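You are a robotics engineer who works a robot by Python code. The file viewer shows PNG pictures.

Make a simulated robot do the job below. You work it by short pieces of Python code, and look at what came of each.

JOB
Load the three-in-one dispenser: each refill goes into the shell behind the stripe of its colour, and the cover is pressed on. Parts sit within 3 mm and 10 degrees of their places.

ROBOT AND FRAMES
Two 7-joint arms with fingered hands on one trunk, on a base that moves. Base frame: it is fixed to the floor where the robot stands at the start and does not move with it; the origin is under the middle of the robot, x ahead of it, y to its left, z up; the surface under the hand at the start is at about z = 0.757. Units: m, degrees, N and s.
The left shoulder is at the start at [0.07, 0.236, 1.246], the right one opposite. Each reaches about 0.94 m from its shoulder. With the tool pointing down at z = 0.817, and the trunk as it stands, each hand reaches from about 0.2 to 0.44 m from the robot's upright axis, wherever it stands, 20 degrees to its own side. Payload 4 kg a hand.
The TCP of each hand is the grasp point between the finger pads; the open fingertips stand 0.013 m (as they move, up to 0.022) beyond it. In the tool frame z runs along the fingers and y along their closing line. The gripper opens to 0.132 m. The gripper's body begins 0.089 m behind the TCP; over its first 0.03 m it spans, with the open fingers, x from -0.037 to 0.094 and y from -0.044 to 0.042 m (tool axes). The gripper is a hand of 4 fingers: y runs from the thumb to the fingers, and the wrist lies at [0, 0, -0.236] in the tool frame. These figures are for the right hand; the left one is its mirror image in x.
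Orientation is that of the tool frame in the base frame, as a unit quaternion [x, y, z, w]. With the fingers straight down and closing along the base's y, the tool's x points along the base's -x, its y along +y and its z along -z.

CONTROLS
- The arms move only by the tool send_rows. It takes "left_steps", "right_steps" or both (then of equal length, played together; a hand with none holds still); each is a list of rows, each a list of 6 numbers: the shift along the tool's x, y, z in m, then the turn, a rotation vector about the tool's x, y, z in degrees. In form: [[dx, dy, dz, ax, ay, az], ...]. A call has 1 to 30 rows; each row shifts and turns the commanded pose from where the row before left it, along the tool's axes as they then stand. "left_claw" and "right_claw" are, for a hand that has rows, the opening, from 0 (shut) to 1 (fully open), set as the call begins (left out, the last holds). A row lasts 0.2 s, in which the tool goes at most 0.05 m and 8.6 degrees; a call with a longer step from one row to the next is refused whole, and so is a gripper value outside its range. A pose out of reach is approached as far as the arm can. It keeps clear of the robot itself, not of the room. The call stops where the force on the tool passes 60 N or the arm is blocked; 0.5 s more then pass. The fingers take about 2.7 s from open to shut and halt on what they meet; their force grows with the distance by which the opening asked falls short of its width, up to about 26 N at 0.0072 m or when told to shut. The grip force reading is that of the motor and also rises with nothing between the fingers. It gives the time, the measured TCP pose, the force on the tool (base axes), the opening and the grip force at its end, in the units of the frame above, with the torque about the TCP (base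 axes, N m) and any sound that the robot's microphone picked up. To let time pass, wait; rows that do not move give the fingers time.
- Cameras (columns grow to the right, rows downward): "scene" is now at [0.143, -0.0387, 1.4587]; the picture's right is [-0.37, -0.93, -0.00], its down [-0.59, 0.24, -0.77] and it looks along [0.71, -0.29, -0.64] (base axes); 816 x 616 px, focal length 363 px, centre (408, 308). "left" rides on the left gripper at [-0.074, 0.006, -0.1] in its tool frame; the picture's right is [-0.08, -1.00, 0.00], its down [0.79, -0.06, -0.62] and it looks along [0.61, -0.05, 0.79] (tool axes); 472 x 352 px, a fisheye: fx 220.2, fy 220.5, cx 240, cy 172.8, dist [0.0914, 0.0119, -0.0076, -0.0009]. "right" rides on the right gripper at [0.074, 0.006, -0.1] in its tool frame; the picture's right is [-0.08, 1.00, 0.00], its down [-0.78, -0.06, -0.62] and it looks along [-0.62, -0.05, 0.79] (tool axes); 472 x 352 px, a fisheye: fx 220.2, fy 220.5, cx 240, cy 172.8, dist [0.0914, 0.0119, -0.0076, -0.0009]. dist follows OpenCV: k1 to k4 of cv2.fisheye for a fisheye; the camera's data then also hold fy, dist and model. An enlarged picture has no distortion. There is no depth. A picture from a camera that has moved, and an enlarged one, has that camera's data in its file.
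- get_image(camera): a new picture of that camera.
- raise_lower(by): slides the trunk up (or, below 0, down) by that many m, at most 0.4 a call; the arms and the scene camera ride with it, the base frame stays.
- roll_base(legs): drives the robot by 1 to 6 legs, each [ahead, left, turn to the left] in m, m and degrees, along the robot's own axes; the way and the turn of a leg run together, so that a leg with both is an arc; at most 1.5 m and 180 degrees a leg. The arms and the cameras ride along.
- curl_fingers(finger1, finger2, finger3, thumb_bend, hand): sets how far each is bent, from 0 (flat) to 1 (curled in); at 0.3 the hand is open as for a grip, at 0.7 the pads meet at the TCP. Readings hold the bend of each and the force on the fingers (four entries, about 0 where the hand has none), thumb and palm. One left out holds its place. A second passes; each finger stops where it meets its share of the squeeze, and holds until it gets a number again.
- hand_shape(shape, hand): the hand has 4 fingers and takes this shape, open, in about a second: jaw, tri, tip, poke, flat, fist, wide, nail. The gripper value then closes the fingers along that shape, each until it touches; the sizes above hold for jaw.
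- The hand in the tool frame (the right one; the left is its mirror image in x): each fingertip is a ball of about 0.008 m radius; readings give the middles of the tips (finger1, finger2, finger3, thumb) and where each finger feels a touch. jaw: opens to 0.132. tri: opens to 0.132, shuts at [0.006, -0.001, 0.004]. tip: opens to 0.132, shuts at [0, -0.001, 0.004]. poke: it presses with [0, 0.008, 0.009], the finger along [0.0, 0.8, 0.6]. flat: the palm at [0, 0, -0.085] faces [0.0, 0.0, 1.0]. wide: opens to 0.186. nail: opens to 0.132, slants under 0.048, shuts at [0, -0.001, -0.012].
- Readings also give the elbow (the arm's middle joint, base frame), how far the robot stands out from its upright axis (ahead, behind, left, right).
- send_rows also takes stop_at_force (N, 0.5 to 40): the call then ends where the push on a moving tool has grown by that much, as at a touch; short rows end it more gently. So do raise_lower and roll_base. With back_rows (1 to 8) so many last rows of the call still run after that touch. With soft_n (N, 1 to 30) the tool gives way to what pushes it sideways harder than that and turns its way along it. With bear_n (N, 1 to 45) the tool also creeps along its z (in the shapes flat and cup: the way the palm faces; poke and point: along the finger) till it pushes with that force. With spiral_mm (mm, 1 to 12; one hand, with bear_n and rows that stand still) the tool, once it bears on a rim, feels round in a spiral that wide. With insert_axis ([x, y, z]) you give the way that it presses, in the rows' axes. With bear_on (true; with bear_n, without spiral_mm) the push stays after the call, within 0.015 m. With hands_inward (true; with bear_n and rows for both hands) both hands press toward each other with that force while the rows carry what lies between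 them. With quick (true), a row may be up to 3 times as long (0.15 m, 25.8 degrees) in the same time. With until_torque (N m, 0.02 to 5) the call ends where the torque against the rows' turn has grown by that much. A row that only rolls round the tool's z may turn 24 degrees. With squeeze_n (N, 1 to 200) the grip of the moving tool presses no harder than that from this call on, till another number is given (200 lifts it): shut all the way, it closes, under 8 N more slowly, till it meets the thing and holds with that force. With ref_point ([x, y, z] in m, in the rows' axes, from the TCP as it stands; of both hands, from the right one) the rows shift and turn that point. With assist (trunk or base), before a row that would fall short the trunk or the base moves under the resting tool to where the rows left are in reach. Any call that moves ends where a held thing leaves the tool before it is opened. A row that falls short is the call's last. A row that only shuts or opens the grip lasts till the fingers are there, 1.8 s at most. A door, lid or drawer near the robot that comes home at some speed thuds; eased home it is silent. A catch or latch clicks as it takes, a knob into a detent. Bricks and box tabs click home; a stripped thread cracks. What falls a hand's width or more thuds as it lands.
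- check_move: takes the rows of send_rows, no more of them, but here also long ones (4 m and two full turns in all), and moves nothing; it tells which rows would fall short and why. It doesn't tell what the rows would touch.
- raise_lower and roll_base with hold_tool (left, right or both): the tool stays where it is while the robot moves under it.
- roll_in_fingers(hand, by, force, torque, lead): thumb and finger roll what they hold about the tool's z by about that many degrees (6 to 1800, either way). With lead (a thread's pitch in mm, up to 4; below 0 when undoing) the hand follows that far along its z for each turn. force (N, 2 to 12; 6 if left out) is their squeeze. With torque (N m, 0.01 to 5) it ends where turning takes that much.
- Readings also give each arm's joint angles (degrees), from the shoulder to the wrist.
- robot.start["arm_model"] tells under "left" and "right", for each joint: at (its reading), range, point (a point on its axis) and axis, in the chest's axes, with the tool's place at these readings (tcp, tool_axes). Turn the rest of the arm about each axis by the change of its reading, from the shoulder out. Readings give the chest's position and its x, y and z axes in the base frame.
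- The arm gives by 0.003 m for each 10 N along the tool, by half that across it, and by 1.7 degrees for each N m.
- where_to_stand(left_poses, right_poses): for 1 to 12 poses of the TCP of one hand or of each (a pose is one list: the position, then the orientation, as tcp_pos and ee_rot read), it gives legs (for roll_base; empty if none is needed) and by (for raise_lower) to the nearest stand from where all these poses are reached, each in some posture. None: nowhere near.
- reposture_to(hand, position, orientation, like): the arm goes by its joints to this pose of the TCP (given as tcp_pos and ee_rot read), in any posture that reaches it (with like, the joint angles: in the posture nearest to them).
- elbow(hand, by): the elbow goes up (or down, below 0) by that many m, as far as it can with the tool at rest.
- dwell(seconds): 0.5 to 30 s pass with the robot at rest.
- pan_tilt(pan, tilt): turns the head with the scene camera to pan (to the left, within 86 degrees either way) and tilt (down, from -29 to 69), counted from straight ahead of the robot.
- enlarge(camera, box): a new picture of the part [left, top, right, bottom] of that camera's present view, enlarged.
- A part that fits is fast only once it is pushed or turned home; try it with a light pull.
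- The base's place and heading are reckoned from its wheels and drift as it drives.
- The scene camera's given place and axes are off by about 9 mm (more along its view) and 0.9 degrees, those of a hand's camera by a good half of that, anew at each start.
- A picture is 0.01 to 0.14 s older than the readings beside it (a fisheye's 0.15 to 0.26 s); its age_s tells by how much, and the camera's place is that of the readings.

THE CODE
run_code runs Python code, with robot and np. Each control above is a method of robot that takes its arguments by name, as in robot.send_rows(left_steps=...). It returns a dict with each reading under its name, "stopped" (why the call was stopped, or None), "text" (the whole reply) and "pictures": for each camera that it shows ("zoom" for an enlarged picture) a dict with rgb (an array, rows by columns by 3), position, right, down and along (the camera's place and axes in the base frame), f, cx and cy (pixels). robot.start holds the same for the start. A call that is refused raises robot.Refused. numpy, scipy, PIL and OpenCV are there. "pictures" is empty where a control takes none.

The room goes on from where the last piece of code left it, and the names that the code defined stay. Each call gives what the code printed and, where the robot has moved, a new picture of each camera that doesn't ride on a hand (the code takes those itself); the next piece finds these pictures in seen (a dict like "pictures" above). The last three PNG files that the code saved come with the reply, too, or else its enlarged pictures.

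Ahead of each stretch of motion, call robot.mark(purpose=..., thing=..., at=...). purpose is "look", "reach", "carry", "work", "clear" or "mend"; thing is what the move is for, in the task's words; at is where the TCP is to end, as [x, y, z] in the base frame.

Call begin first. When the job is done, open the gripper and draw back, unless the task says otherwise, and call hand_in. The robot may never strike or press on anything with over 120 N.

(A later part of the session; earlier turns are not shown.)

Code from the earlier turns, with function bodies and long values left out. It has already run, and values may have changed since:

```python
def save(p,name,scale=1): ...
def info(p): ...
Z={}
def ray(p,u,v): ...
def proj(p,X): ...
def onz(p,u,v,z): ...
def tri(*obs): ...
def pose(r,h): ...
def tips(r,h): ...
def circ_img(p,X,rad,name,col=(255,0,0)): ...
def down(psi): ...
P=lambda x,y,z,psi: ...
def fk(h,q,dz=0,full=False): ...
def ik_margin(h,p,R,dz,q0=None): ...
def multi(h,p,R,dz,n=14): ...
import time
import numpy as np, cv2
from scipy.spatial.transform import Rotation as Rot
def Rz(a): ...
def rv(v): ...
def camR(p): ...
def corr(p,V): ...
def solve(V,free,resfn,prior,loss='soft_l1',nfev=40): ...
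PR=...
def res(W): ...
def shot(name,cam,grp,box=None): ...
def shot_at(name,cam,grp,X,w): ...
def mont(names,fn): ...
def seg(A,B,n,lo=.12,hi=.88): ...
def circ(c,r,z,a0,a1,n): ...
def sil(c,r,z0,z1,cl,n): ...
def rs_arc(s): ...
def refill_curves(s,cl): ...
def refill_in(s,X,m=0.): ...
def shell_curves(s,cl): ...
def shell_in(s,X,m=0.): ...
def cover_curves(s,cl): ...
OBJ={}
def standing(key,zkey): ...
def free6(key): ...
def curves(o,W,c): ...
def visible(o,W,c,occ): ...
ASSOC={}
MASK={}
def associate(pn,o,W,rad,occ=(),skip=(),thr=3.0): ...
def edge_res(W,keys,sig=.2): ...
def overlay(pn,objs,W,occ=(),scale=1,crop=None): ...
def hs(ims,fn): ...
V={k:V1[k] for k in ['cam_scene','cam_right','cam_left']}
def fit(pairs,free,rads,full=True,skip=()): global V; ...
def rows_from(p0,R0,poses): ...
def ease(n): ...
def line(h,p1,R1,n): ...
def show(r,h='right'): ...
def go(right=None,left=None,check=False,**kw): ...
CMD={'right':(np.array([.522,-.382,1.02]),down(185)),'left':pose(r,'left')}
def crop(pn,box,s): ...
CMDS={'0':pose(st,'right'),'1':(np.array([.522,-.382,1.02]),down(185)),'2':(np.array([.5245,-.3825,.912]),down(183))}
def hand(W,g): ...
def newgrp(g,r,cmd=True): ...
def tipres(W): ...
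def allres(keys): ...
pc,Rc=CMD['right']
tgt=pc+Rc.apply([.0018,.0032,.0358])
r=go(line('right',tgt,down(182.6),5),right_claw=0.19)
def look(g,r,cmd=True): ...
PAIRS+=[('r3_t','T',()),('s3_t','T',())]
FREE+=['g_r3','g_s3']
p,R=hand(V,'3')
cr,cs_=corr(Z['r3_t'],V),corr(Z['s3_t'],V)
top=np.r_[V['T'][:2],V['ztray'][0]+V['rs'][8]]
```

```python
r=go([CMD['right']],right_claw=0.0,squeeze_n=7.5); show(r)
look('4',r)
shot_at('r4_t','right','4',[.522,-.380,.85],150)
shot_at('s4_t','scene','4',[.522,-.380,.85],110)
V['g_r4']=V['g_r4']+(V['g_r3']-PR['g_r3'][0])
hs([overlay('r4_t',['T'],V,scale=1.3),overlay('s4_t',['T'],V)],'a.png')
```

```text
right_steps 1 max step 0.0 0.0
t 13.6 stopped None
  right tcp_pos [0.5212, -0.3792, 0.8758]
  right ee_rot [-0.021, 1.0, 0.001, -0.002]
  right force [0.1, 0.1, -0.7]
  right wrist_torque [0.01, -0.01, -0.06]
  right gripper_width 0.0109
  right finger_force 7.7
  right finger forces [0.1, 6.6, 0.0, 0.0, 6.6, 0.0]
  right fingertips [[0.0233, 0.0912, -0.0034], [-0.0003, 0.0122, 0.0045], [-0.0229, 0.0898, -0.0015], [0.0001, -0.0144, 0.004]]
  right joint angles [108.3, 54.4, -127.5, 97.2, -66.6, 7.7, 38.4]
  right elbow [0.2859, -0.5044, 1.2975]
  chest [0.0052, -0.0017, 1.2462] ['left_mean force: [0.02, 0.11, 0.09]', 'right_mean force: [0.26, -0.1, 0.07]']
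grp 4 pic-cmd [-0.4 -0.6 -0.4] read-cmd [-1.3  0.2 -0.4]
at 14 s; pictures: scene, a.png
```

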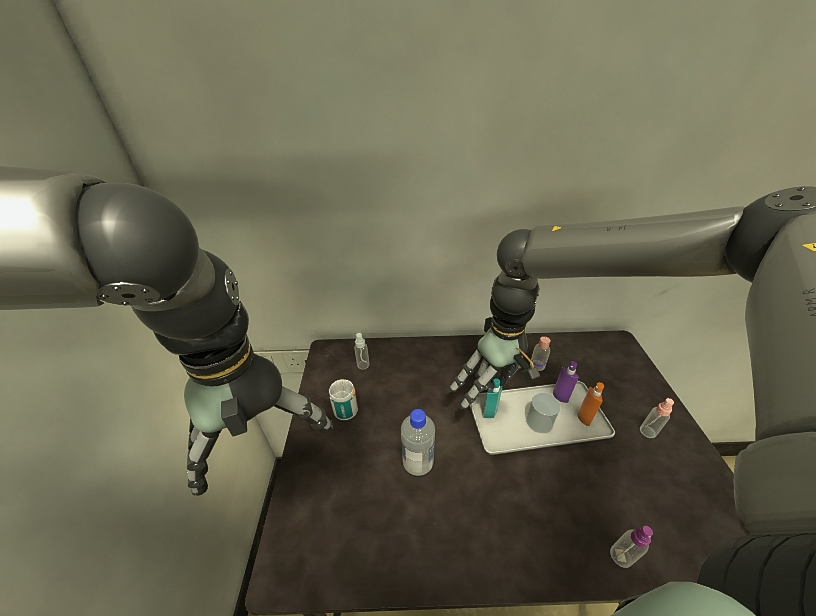

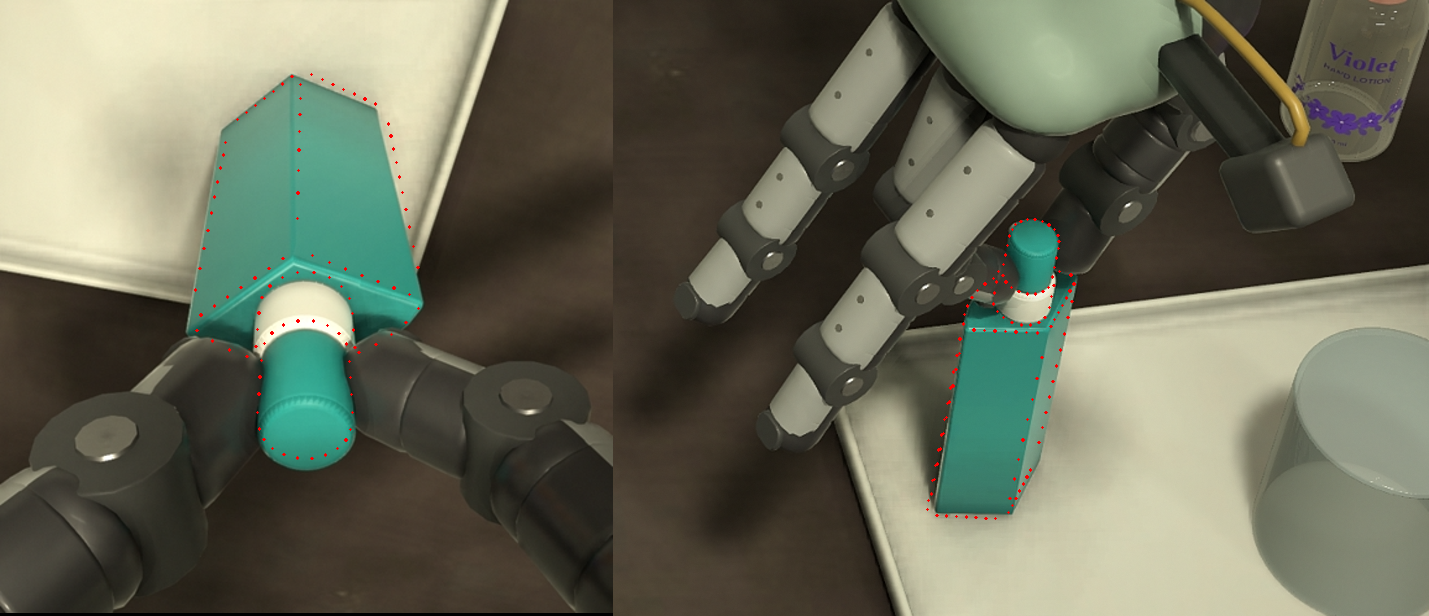

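```python
def prof(i,a,b,acc=.22):
    t=np.clip((i-a)/(b-a),0,1); v=1/(1-acc)
    return np.where(t<acc,v*t*t/(2*acc),np.where(t>1-acc,1-v*(1-t)**2/(2*acc),v*(t-acc/2)))
def arc(p1,psi0,psi1,n,xy,yaw,zs,R1=None,bow=(0,0)):
    "zs: list of (row a,row b,dz); yaw goes psi0->psi1 as given"
    p0,R0=CMD['right']; out=[]; p1=np.array(p1,float)
    E0=(down(psi0).inv()*R0).as_rotvec(); E1=np.zeros(3) if R1 is None else (down(psi1).inv()*R1).as_rotvec()
    assert np.linalg.norm(E0)<.2 and np.linalg.norm(E1)<.2 and abs(p0[2]+sum(z[2] for z in zs)-p1[2])<1e-6
    for i in range(1,n+1):
        s=float(prof(i,*xy,.3)); w=float(prof(i,*yaw,.18)); q=p0+(p1-p0)*s; q[:2]+=np.array(bow)*4*s*(1-s)
        q[2]=p0[2]+sum(dz*float(prof(i,a,b,.35)) for a,b,dz in zs)
        out.append((q,down(psi0+(psi1-psi0)*w)*Rot.from_rotvec(E0+(E1-E0)*w)))
    return out
z0=CMD['right'][0][2]
path=arc([.6615,-.0815,.975],182.6,341.6,27,(3,26),(3,27),[(0,8,.975-z0)],bow=(.012,-.005))
c=go(path,check=True); print(c['text'])
if 'every row is in reach' in c['text']:
    robot.mark(purpose="carry",thing="teal refill",at=[.6615,-.0815,.877])
    r=go(path,squeeze_n=10); show(r)
    look('5',r)
    shot_at('r5_t','right','5',[.667,-.083,.89],150)
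    shot_at('r5_s','right','5',[.672,-.085,.835],80)
    shot_at('s5_t','scene','5',[.667,-.083,.875],130)
    shot_at('s5_s','scene','5',[.672,-.085,.83],80)
    mont(['r5_t','r5_s'],'a.png'); mont(['s5_t','s5_s'],'b.png')
```

```text
right_steps 27 max step 0.0205 8.08
every row is in reach
right fingertips at the last pose, as now bent (base frame): [[0.654, -0.175, 0.978], [0.657, -0.093, 0.97], [0.611, -0.159, 0.977], [0.666, -0.068, 0.972]]
right_steps 27 max step 0.0205 8.08
t 19.9 stopped None
  right tcp_pos [0.6604, -0.0802, 0.9753]
  right ee_rot [0.987, -0.161, 0.0, 0.001]
  right force [0.5, -0.2, -0.4]
  right wrist_torque [-0.02, 0.0, -0.03]
  right gripper_width 0.0103
  right finger_force 10.3
  right finger forces [0.1, 8.2, 0.0, 0.1, 8.3, 0.0]
  right fingertips [[0.0221, 0.0769, 0.0027], [-0.0003, 0.0122, 0.0045], [-0.0231, 0.0842, 0.0017], [0.0001, -0.0144, 0.004]]
  right joint angles [111.1, 1.8, -130.6, 60.2, -64.6, 37.4, -102.3]
  right elbow [0.4023, -0.2239, 1.3554]
  chest [0.0052, -0.0001, 1.2458] []
grp 5 pic-cmd [-0.5  1.6  1. ] read-cmd [-1.1  1.3  0.3]
at 20 s; pictures: scene, a.png, b.png
```

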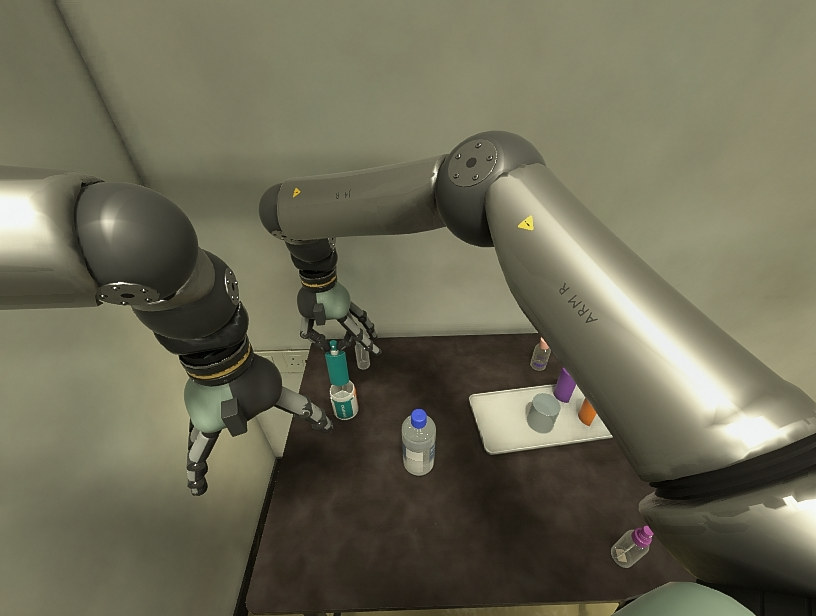

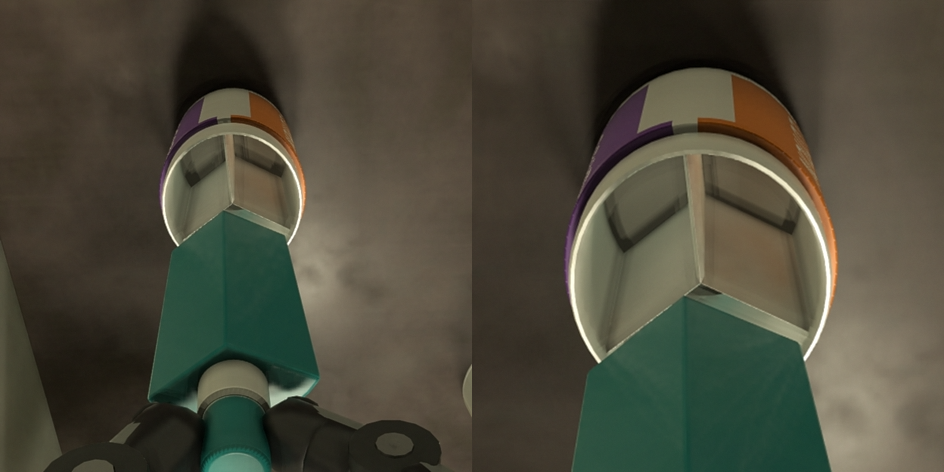

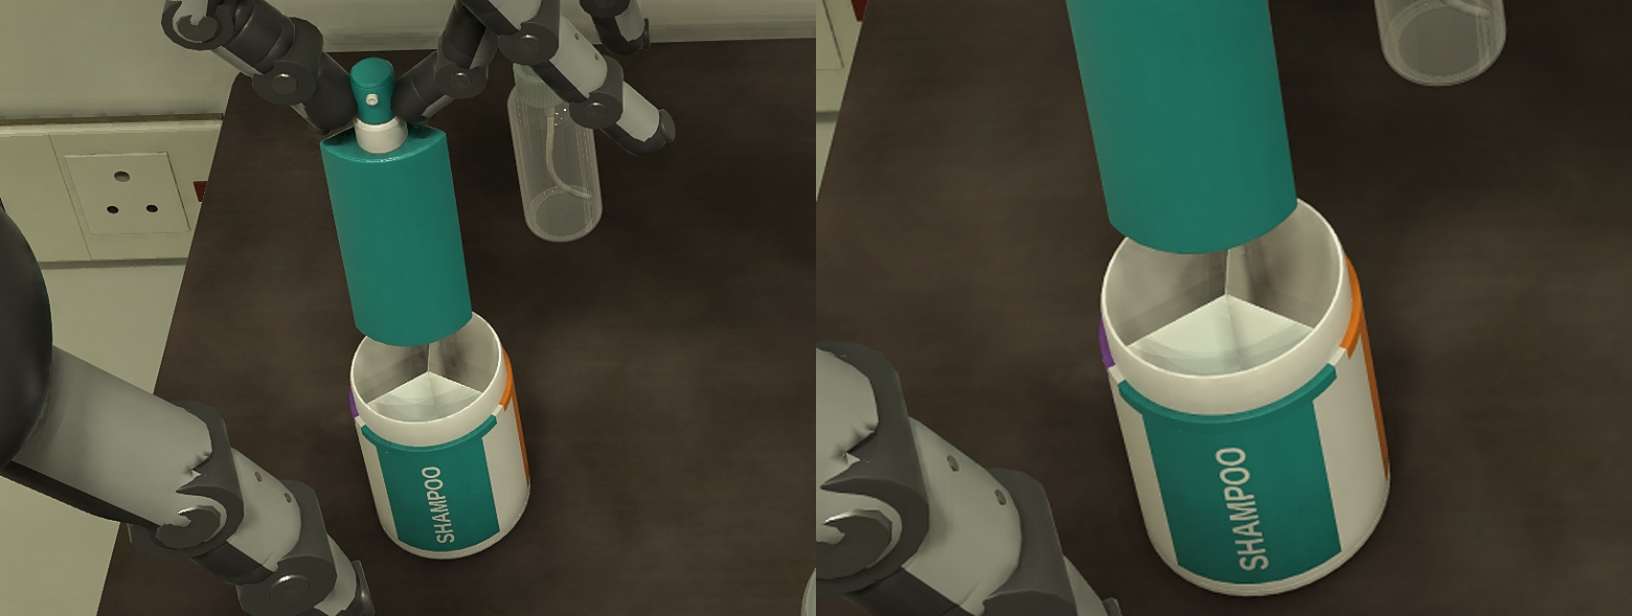

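```python
B0=np.array([[-1,0,0],[0,1,0],[0,0,-1.]])  # refill axes in the tool frame
def held(key,g):
    def f(W):
        p,R=hand(W,g); h=W[key]; Rr=R@B0@rv([h[3],h[4],0])@Rz(h[5]); top=p+R@h[:3]
        return top-Rr[:,2]*W['rs'][8],Rr
    return f
def add_held(name,g,h0):
    V[name]=np.array(h0,float); OBJ[name]=('refill',held(name,g)); PR[name]=(V[name].copy(),np.array([4,4,4,4,4,8.]))
add_held('T5','5',[-1,-.8,-2.5,-1.5,0,0])
hs([overlay('r5_t',['T5','SH'],V,scale=1.3),overlay('s5_t',['T5','SH'],V)],'a.png')
sk=['h1','h2','c1','c2']
fit([('r5_s','SH',('T5',)),('r5_t','SH',('T5',))],['g_r5'],[3,2,1],False)
fit([('s5_s','SH',('T5',)),('s5_t','SH',('T5',))],['g_s5'],[3,2,1],False)
NEW=[('r5_s','T5',()),('r5_t','T5',()),('s5_s','T5',()),('s5_t','T5',())]
fit(NEW,['T5'],[3,2,1],False,skip=sk)
hs([overlay('r5_t',['T5','SH'],V,scale=1.3),overlay('r5_s',['T5','SH'],V,scale=1.3)],'b.png')
hs([overlay('s5_t',['T5','SH'],V),overlay('s5_s',['T5','SH'],V)],'c.png')
```

```text
g_r5 [ 0.19 -0.28 -0.93  0.01 -0.14  0.01] [0.33 0.32 0.34 0.07 0.07 0.1 ]
[(('r5_s', 'SH'), 36, 2.21), (('r5_t', 'SH'), 49, 1.71)]
g_s5 [-0.57 -0.31  0.46  0.31  0.13  0.14] [0.64 0.63 0.48 0.05 0.04 0.07]
[(('s5_s', 'SH'), 69, 0.28), (('s5_t', 'SH'), 69, 0.41)]
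T5 [-1.31 -0.86 -2.   -1.53  0.52  1.38] [0.07 0.08 0.08 0.06 0.05 0.21]
[(('r5_s', 'T5'), 30, 0.6), (('r5_t', 'T5'), 77, 0.99), (('s5_s', 'T5'), 8, 2.76), (('s5_t', 'T5'), 26, 2.18)]
at 20 s; pictures: a.png, b.png, c.png
```

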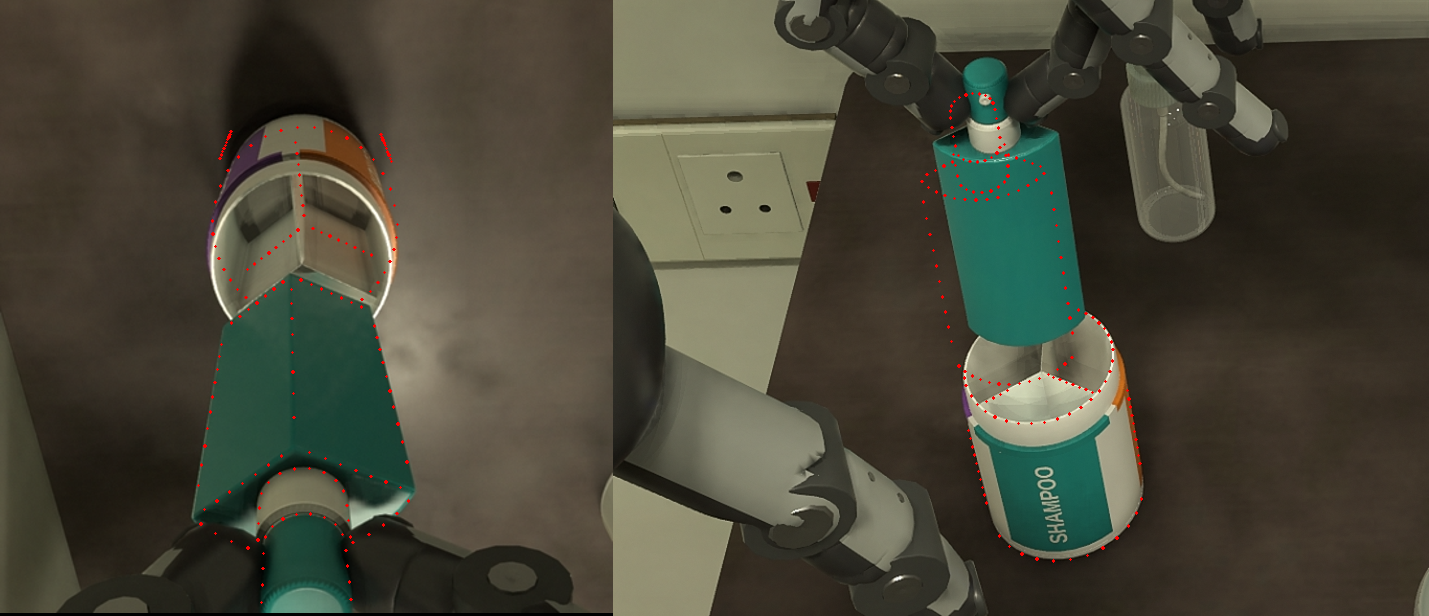

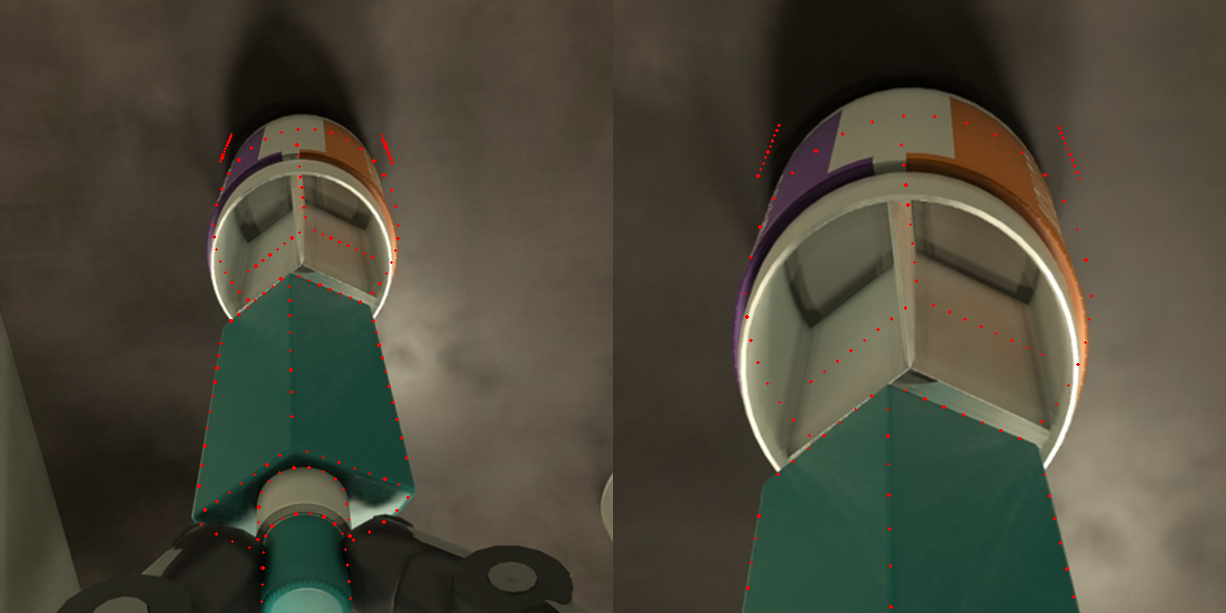

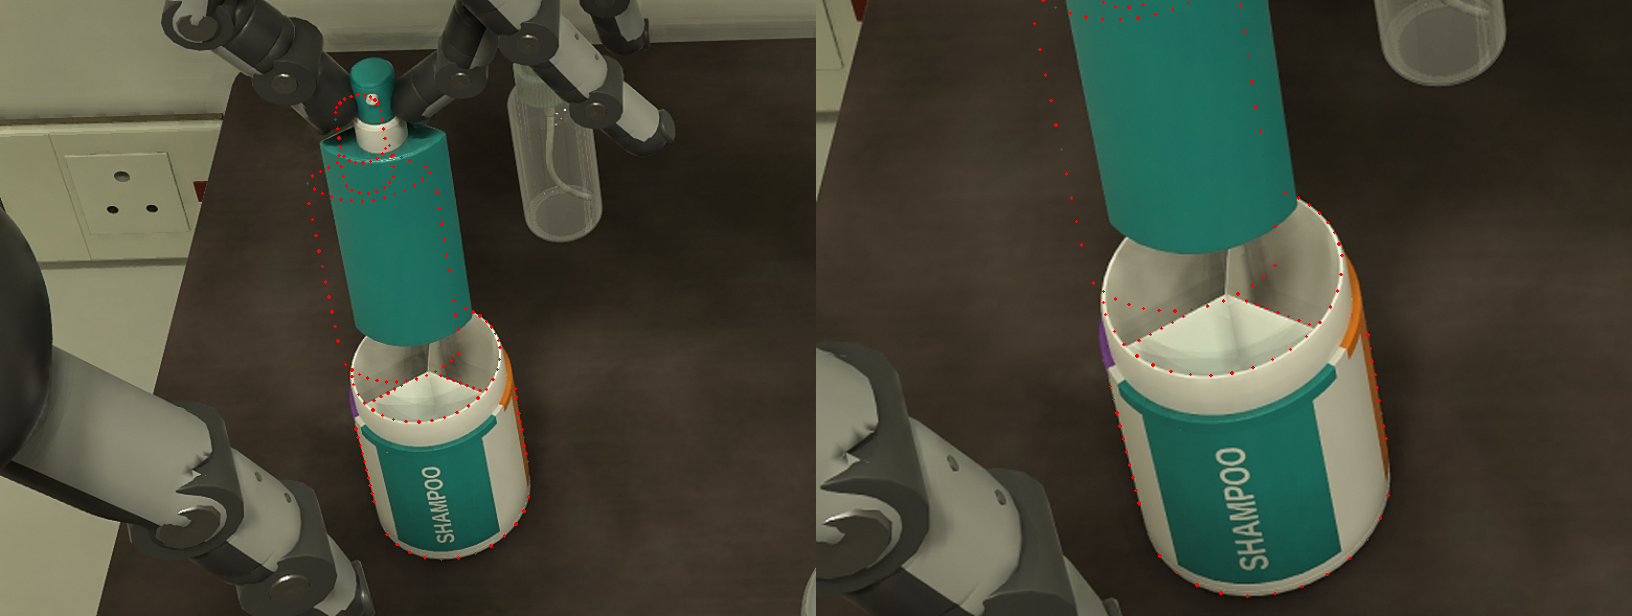

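```python
def opt(o,W,X): 
    t,R=OBJ[o][1](W); return (t+R@np.array(X,float))/1000
def ptfit(obs,free,pr=None):
    global V
    def f(W): return np.concatenate([(proj(corr(Z[a],W),opt(o,W,X(W)))[0]-[u,w])/1.5 for a,o,X,u,w in obs])
    V,sd=solve(V,free,f,PR)
    for k in free: print(k,np.round(V[k],2))
    print(np.round(f(V),1))
ctr=lambda W:[0,0,W['ss'][4]]; topp=lambda W:[0,0,W['rs'][8]]; apb=lambda W:[-W['rs'][0],0,0]
cb1=lambda W:[W['rs'][1],W['rs'][2],0]; cb2=lambda W:[W['rs'][1],-W['rs'][2],0]
V['SH5']=V['SH'].copy(); V['z5']=V['ztab'].copy(); OBJ['SH5']=('shell',standing('SH5','z5')); PR['z5']=(757,4); PR['SH5']=(V['SH'].copy(),np.array([20,20,3.]))
PR['g_s5']=(V['g_s5'].copy(),np.array([12,12,12,.7,.7,.7])); V['g_r5']=PR['g_r5'][0].copy()
ptfit([('r5_s','SH5',ctr,229,284),('s5_s','SH5',ctr,411,295),('s5_t','T5',topp,372,71),('s5_s','T5',cb2,295,222),('s5_s','T5',cb1,481,204),('r5_s','T5',apb,213,294),('r5_s','T5',cb2,116,373),('r5_s','T5',cb1,331,345)],['SH5','z5','g_s5'])
NEW=[('r5_s','T5',()),('r5_t','T5',()),('s5_s','T5',()),('s5_t','T5',())]+[(n,'SH5',('T5',)) for n in ['r5_s','r5_t','s5_s','s5_t']]
fit(NEW,['T5','SH5','z5','g_s5'],[2,1.2,.8,.6],False,skip=sk)
hs([overlay('r5_t',['T5','SH5'],V,scale=1.3),overlay('r5_s',['T5','SH5'],V,scale=1.3)],'b.png')
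hs([overlay('s5_t',['T5','SH5'],V),overlay('s5_s',['T5','SH5'],V)],'c.png')
```

```text
SH5 [664.89 -79.42 161.46]
z5 [753.37]
g_s5 [-7.65  9.29 -6.93 -0.01  0.13  0.18]
[-1.1  0.2  1.2 -0.1 -0.1  0.5 -3.3 -0.4  0.2  0.2 -1.6  0.4 -0.1  0.7 -3.  -1.3]
T5 [ 0.33 -0.8  -4.61 -1.38  0.09  1.29] [0.14 0.07 0.2  0.05 0.05 0.19]
SH5 [665.7  -79.65 162.41] [0.06 0.04 0.19]
z5 [755.91] [0.23]
g_s5 [-9.32 -9.07  1.47  0.01  0.39  2.16] [1.19 1.97 0.61 0.03 0.08 0.22]
[(('r5_s', 'T5'), 30, 0.42), (('r5_t', 'T5'), 78, 0.49), (('s5_s', 'T5'), 29, 0.5), (('s5_t', 'T5'), 81, 0.45), (('r5_s', 'SH5'), 64, 0.74), (('r5_t', 'SH5'), 64, 0.42), (('s5_s', 'SH5'), 82, 0.51), (('s5_t', 'SH5'), 82, 0.37)]
at 20 s; pictures: b.png, c.png
```

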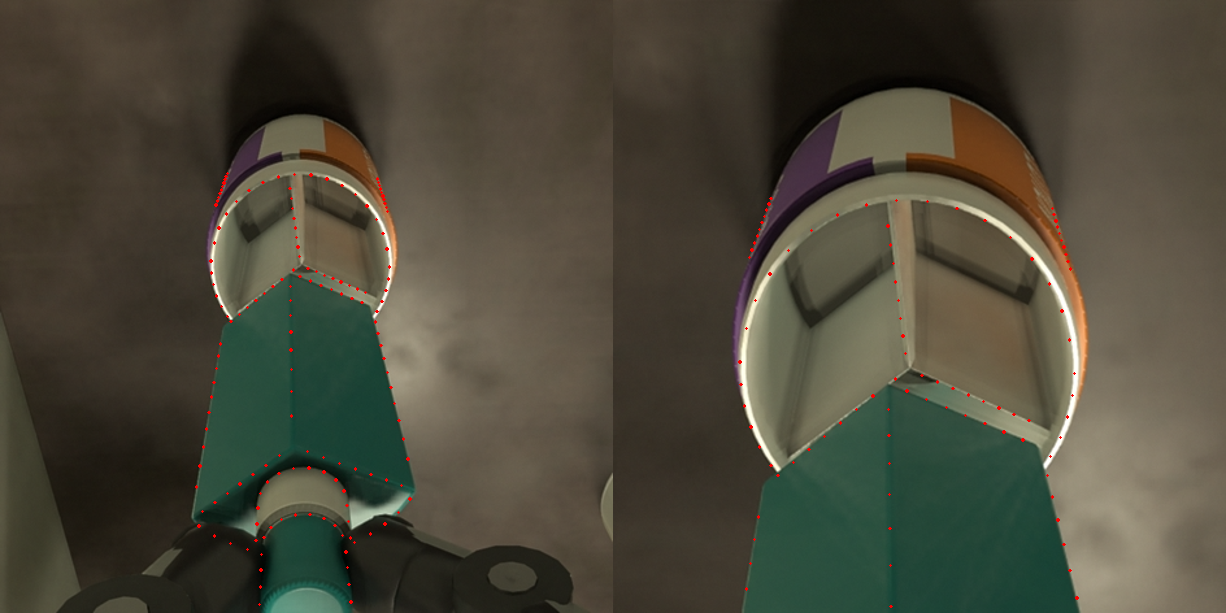

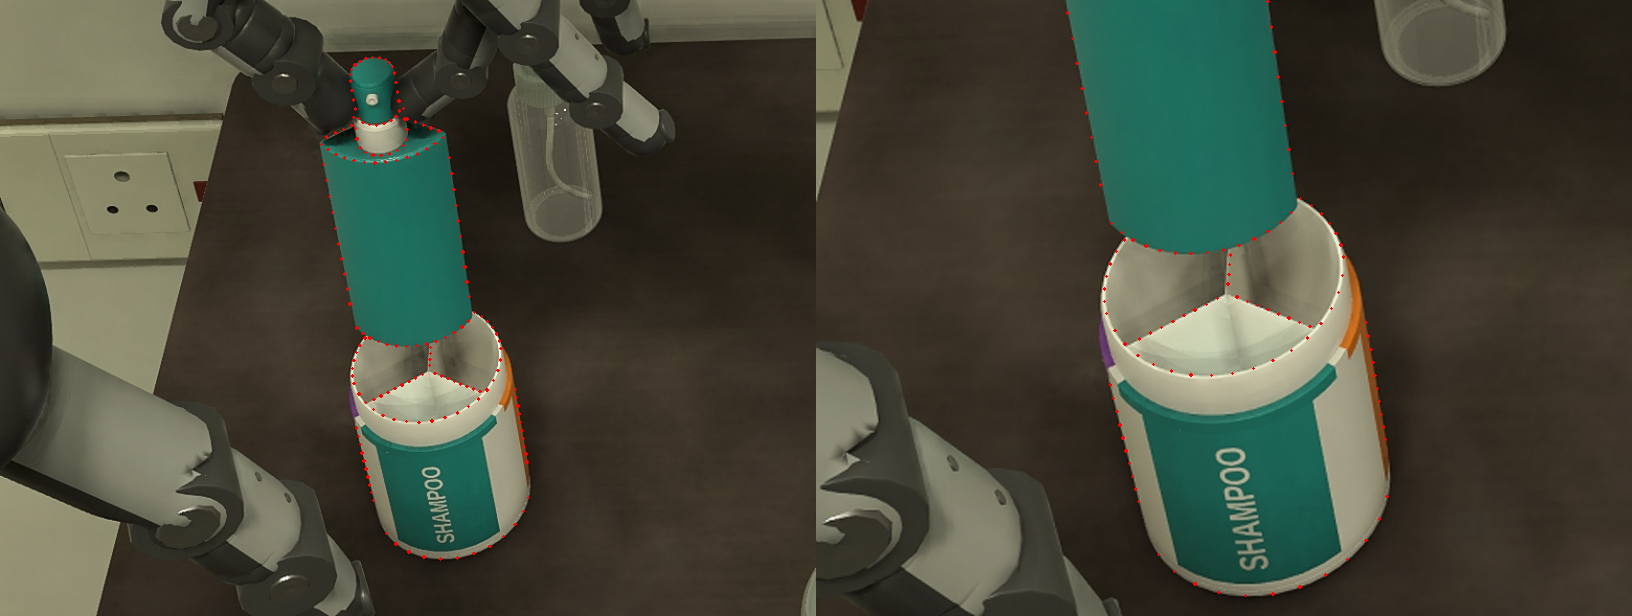

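```python
Vloc=dict(V)
def rel(o,sh,W,k):
    "pose of refill o in the frame of compartment k (deg offset) of shell sh"
    t,R=OBJ[o][1](W); ts,Rs=OBJ[sh][1](W); Rc=Rs@Rz(k); b=Rc.T@(t-ts); Rr=Rc.T@R
    return b,Rc.T@(t+R[:,2]*W['rs'][8]-ts),np.degrees(np.arctan2(Rr[1,0],Rr[0,0]))
print('local',rel('T5','SH5',V,0))
_corr=corr
def corr(p,V):
    q=_corr(p,V); k=V.get('f_'+p['cam'])
    if k is not None: q['f']=q['f']*(1+k[0]/100)
    return q
V['f_scene']=np.zeros(1);V['f_right']=np.zeros(1);PR['f_scene']=(0,1.);PR['f_right']=(0,1.)
for n in ['r5_s','r5_t','s5_s','s5_t']: ASSOC[n,'SH']=ASSOC[n,'SH5']
PAIRS5=PAIRS+[('r5_s','T5',()),('r5_t','T5',()),('s5_s','T5',()),('s5_t','T5',())]+[(n,'SH',('T5',)) for n in ['r5_s','r5_t','s5_s','s5_t']]
keys=[(a,b) for a,b,_ in PAIRS5]; PR['g_s5']=PR['g_s2']; V['g_s5']=V['g_s2'].copy()
F5=FREE+['T5','g_r5','g_s5']
def cost(W,P): 
    r=allres(keys)(W); return round(float((2*(np.sqrt(1+r*r)-1)).sum()),0)
P2=dict(PR)
for g in '01235': P2['g_r'+g]=(PR['g_r'+g][0],np.array([3,3,3,.5,.5,.5]))
for nm,P_,fr in [('tight',PR,F5),('tight+f',PR,F5+['f_scene','f_right']),('loose',P2,F5)]:
    t0=time.time(); W,sd=solve(V,fr,allres(keys),P_,nfev=14); print('==',nm,cost(W,P_),round(time.time()-t0))
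    for k in fr: print('  ',k,np.round(W[k]-(PR[k][0] if k.startswith('g_') else 0),2))
    print(rel('T5','SH',W,0)); globals()['W_'+nm.replace('+','')]=W
```

```text
local (array([  3.7176,  -1.1578, 104.7972]), array([  3.8704,   1.4763, 224.1504]), np.float64(0.42063832593797124))
== tight 666.0 32
   cam_scene [ -7.33 -10.91 -20.12   0.66   0.42   1.4 ]
   cam_right [ 1.77 -7.53  1.14  0.31 -0.67  0.77]
   rs [ 12.09  -0.09  20.06  10.91  90.86   7.83 103.6    6.84 119.95]
   ss [26.03 78.12 28.68 67.88 72.91]
   cs [28.97 65.07]
   ztray [761.78]
   ztab [757.56]
   T [ 519.75 -379.19    3.65]
   O [ 426.23 -566.7    82.5 ]
   Pu [ 493.49 -558.56  109.84]
   SH [668.15 -80.33 162.65]
   CV [ 460.09 -471.48   -0.  ]
   g_r0 [-1.88  0.92 -1.76 -0.04 -0.08  0.11]
   g_r1 [ 0.89 -0.37 -0.96 -0.01  0.02  0.07]
   g_r2 [-1.11 -0.03 -1.    0.07  0.02 -0.07]
   g_s0 [ 0.51 -0.95  0.43  0.25  0.18  0.22]
   g_s2 [ 0.    0.49 -0.24  0.17  0.1   0.15]
   g_r3 [-0.41  0.46  1.27  0.09  0.07 -0.03]
   g_s3 [ 0.1   0.44 -0.3   0.19  0.09  0.12]
   T5 [ 1.54 -0.17 -6.65 -1.38  0.15  1.95]
   g_r5 [ 0.92 -0.53  0.54  0.14 -0.07 -0.09]
   g_s5 [-0.26  0.54  0.27  0.14  0.14  0.2 ]
(array([  3.8118,  -0.9045, 105.1514]), array([  4.1467,   2.0575, 225.0657]), np.float64(0.7609458706069263))
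== tight+f 663.0 32
   cam_scene [ -7.81 -12.55 -26.26   0.52   0.44   1.38]
   cam_right [ 1.64 -7.41  1.11  0.34 -0.63  0.73]
   rs [ 12.1   -0.08  20.07  10.92  90.96   7.84 103.72   6.85 120.09]
   ss [26.02 78.14 28.67 67.96 72.93]
   cs [29.02 65.06]
   ztray [761.42]
   ztab [757.33]
   T [ 519.97 -379.23    3.72]
   O [ 426.53 -566.99   82.71]
   Pu [ 493.88 -558.72  109.98]
   SH [668.   -80.38 162.66]
   CV [ 460.36 -471.68   -0.  ]
   g_r0 [-1.8   0.8  -1.52 -0.05 -0.08  0.11]
   g_r1 [ 0.93 -0.37 -0.87 -0.01  0.02  0.07]
   g_r2 [-1.08 -0.02 -1.02  0.06  0.01 -0.07]
   g_s0 [ 0.57 -0.74  0.28  0.21  0.18  0.22]
   g_s2 [ 0.02  0.49 -0.19  0.16  0.1   0.15]
   g_r3 [-0.39  0.47  1.21  0.09  0.06 -0.03]
   g_s3 [ 0.12  0.45 -0.24  0.18  0.09  0.12]
   T5 [ 1.43 -0.24 -6.6  -1.37  0.14  1.98]
   g_r5 [ 0.9  -0.58  0.57  0.12 -0.06 -0.1 ]
   g_s5 [-0.36  0.3   0.27  0.17  0.14  0.18]
   f_scene [0.87]
   f_right [0.14]
(array([  3.8114,  -0.9249, 105.2199]), array([  4.1332,   1.9793, 225.2714]), np.float64(0.7698187477208072))
== loose 662.0 30
   cam_scene [-18.2  -10.23  -7.37   0.68   1.62   2.41]
   cam_right [ 3.35 -8.26  3.84  0.01 -1.45  1.51]
   rs [ 11.95  -0.09  19.84  10.78  89.81   7.75 102.39   6.77 118.57]
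   ss [25.75 77.23 28.35 68.08 72.08]
   cs [28.64 64.34]
   ztray [761.35]
   ztab [757.13]
   T [ 518.66 -378.66    2.05]
   O [ 421.23 -561.42   80.92]
   Pu [ 487.91 -555.18  108.26]
   SH [673.35 -87.3  160.95]
   CV [ 457.23 -468.24    0.  ]
   g_r0 [-6.2   5.33 -3.7   0.15  0.2  -0.39]
   g_r1 [-0.34  0.57 -2.86  0.17  0.33 -0.43]
   g_r2 [-2.59  1.46 -1.75  0.29  0.23 -1.02]
   g_s0 [ 0.43 -1.    0.39  0.24  0.18  0.24]
   g_s2 [ 0.02  0.58 -0.2   0.16  0.1   0.15]
   g_r3 [-1.78  1.75  1.27  0.3   0.34 -0.78]
   g_s3 [ 0.16  0.51 -0.27  0.18  0.09  0.12]
   T5 [ 0.73 -0.41 -5.13 -1.54 -0.03  0.98]
   g_r5 [ 6.24 -8.84 -0.78  0.   -0.19 -0.96]
   g_s5 [-0.27  0.36  0.31  0.18  0.14  0.17]
(array([  3.7268,  -0.8595, 103.9102]), array([  3.9854,   2.2131, 222.4417]), np.float64(0.6089148935529702))
at 20 s; pictures: none, as the robot has not moved
```

```python
V=dict(W_tight); del V['f_scene'],V['f_right']; corr=_corr; PAIRS=PAIRS5; FREE=F5
def aim(o,sh,g,k,x,y,z):
    "commanded tool pose that puts refill o upright at (x,y,z) in compartment k"
    t,R=OBJ[o][1](V); ts,Rs=OBJ[sh][1](V); Rc=Rs@Rz(k); p,Rh=hand(V,g)
    D=Rc@R.T; pn=ts+Rc@np.array([x,y,z])+D@(p-t); pc,Rcm=CMDS[g]
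    return pc+(pn-p)/1000,Rot.from_matrix(D)*Rcm
p1,R1=aim('T5','SH','5',0,13.1,0,82.5); print(p1,(R1*CMD['right'][1].inv()).as_rotvec(degrees=True))
r=go(line('right',p1,R1,4)); show(r)
def look_in(g,r,name,h0,k,occ=(),sh='SH',skip=sk,cmd=True,rads=(2,1.2,.8,.6)):
    look(g,r,cmd); V['g_s'+g]=V['g_s5'].copy(); PR['g_s'+g]=(V['g_s5'].copy(),np.array([1,1,1,.1,.1,.1]))
    add_held(name,g,h0); PR[name]=(V[name].copy(),np.array([1,1,1,1,1,2.]))
    t,R=OBJ[name][1](V); s=np.r_[V[sh][:2],V['ztab'][0]+78]/1000; mid=(t+R[:,2]*60)/1000
    shot_at('r%s_t'%g,'right',g,(mid+s)/2+[0,0,.03],150); shot_at('r%s_s'%g,'right',g,s,85)
    shot_at('s%s_t'%g,'scene',g,(mid+s)/2+[0,0,.005],130); shot_at('s%s_s'%g,'scene',g,s,80)
    ns=[c+g+e for c in 'rs' for e in ('_t','_s')]
    PR['g_r'+g]=(PR['g_r'+g][0],np.array([1.5,1.5,1.5,.12,.12,.12]))
    prs=[(n,name,(sh,)+tuple(occ)) for n in ns]+[(n,sh,(name,)+tuple(occ)) for n in ns]
    fit(prs,[name,'g_r'+g,'g_s'+g],rads,False,skip=skip)
    print('REL',rel(name,sh,V,k))
    hs([overlay(n,[name,sh],V,occ,scale=1.3) for n in ns[:2]],'b.png'); hs([overlay(n,[name,sh],V,occ) for n in ns[2:]],'c.png')
    return prs
prs6=look_in('6',r,'T6',V['T5'],0)
```

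```text
[ 0.6535 -0.077   0.9524] [-1.299   0.5833 -0.7631]
right_steps 4 max step 0.0074 0.49
t 21.0 stopped None
  right tcp_pos [0.652, -0.0761, 0.9523]
  right ee_rot [0.986, -0.165, -0.004, 0.01]
  right force [0.4, -0.1, -1.1]
  right wrist_torque [0.03, 0.02, -0.01]
  right gripper_width 0.0103
  right finger_force 10.1
  right finger forces [0.0, 8.3, 0.0, 0.1, 8.3, 0.0]
  right fingertips [[0.0221, 0.0769, 0.0027], [-0.0003, 0.0122, 0.0045], [-0.0231, 0.0842, 0.0017], [0.0001, -0.0144, 0.004]]
  right joint angles [109.2, 1.4, -130.4, 61.2, -64.2, 35.3, -100.3]
  right elbow [0.4043, -0.219, 1.3428]
  chest [0.0053, 0.0001, 1.2458] []
grp 6 pic-cmd [-0.3 -0.1  1.2] read-cmd [-1.5  0.9 -0.1]
T6 [ 1.33 -0.03 -6.63 -1.56  0.2   2.37] [0.14 0.06 0.17 0.04 0.06 0.16]
g_r6 [ 1.46 -0.79 -0.18  0.11  0.06 -0.32] [0.26 0.22 0.18 0.05 0.06 0.09]
g_s6 [ 0.08 -1.34  1.14  0.3   0.19  0.21] [0.68 0.68 0.49 0.04 0.04 0.07]
[(('r6_t', 'T6'), 88, 0.49), (('r6_s', 'T6'), 34, 0.3), (('s6_t', 'T6'), 80, 0.51), (('s6_s', 'T6'), 70, 0.57), (('r6_t', 'SH'), 71, 0.72), (('r6_s', 'SH'), 71, 0.77), (('s6_t', 'SH'), 60, 0.35), (('s6_s', 'SH'), 55, 0.23)]
REL (array([12.601 ,  0.1373, 82.6881]), array([ 12.3226,   1.0512, 202.6356]), np.float64(0.5203897476228427))
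at 21 s; pictures: scene, b.png, c.png
```

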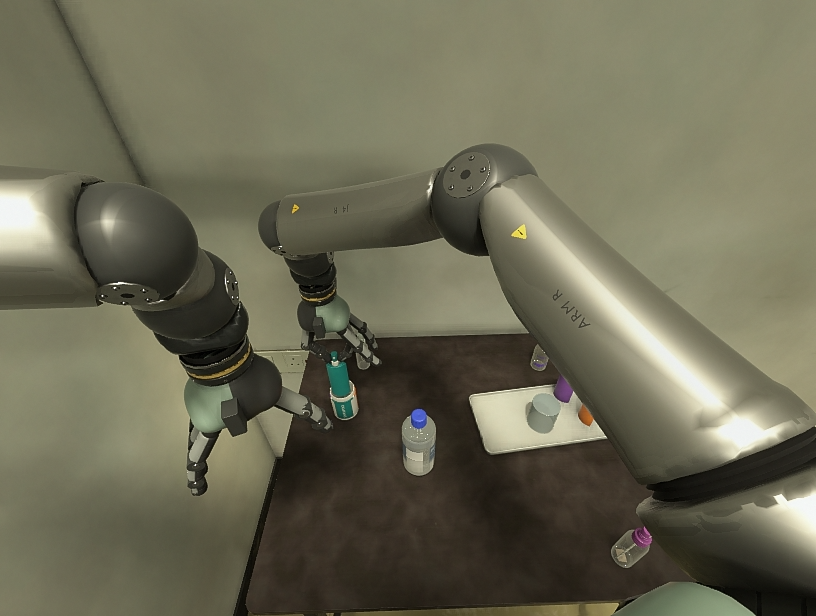

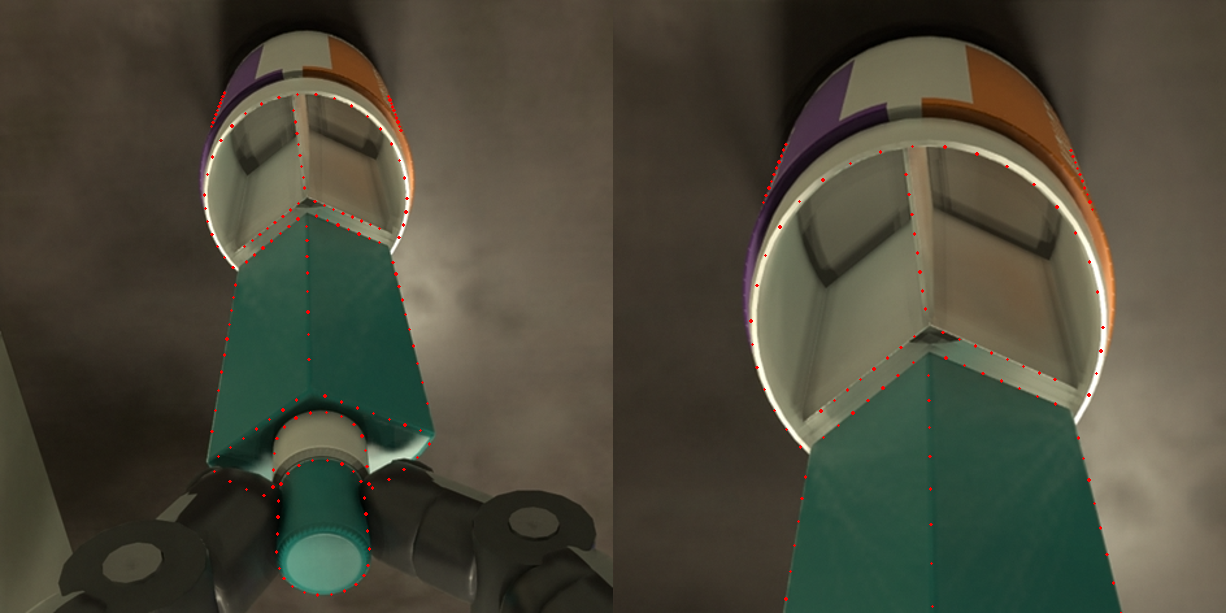

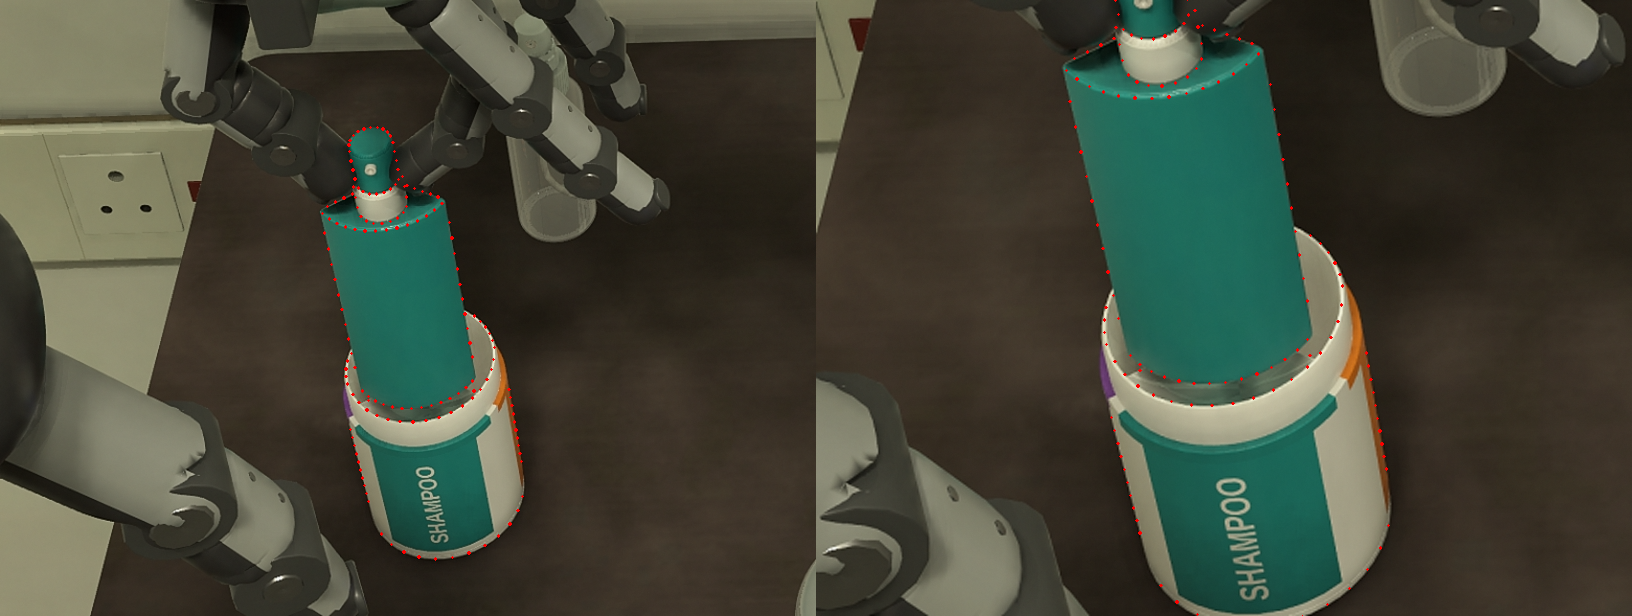

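```python
def insert_path(o,sh,g,k,zend=0.,x=13.2,y=0.):
    z0=rel(o,sh,V,k)[0][2]; zs=[z0-1.5]+list(np.linspace(z0-1.5,8,9)[1:])+list(np.linspace(8,zend,4)[1:])
    return [aim(o,sh,g,k,x,y,z) for z in zs]
path=insert_path('T6','SH','6',0,zend=0.5); print(path[0][0],path[-1][0])
r=go(path,stop_at_force=3); show(r)
prs7=look_in('7',r,'T7',V['T6'],0,cmd=not r['stopped'],skip=sk+['b1','b2','ba'])
```

```text
[ 0.653  -0.0758  0.9509] [ 0.653  -0.0758  0.8702]
right_steps 12 max step 0.0091 0.69
t 25.4 stopped stopped in row 12 (right hand): the force on the tool changed by as much as was asked; the commanded pose now lies on the row's line, as far along as the tool got
  right tcp_pos [0.6519, -0.0752, 0.8735]
  right ee_rot [0.985, -0.169, -0.002, 0.016]
  right force [0.4, -0.5, 1.4]
  right wrist_torque [-0.01, 0.03, 0.0]
  right gripper_width 0.0108
  right finger_force 10.3
  right finger forces [0.0, 9.5, 0.0, 0.0, 9.5, 0.0]
  right fingertips [[0.0221, 0.0769, 0.0027], [-0.0003, 0.0122, 0.0045], [-0.0231, 0.0842, 0.0017], [0.0001, -0.0144, 0.004]]
  right joint angles [99.6, 0.5, -128.6, 56.2, -63.5, 28.1, -101.6]
  right elbow [0.4139, -0.2152, 1.2812]
  chest [0.0049, 0.0002, 1.2429] []
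grp 7 pic-cmd [ 1.2 -0.1  0.4] read-cmd [0. 0. 0.]
T7 [ 2.26  0.24 -7.75 -2.1  -0.37  2.19] [0.12 0.06 0.13 0.11 0.19 0.22]
g_r7 [ 1.11 -0.61 -0.91  0.01  0.06 -0.12] [0.2  0.19 0.15 0.06 0.07 0.09]
g_s7 [ 0.5  -1.85  0.31  0.38  0.17  0.17] [0.72 0.69 0.55 0.04 0.05 0.08]
[(('r7_t', 'T7'), 50, 1.02), (('r7_s', 'T7'), 37, 0.99), (('s7_t', 'T7'), 50, 0.69), (('s7_s', 'T7'), 49, 0.64), (('r7_t', 'SH'), 71, 0.37), (('r7_s', 'SH'), 70, 0.38), (('s7_t', 'SH'), 58, 0.32), (('s7_s', 'SH'), 51, 0.32)]
REL (array([13.2419, -0.6072,  3.296 ]), array([ 12.4847,  -0.0794, 123.2438]), np.float64(-0.07484744586921893))
at 25 s; pictures: scene, b.png, c.png
```

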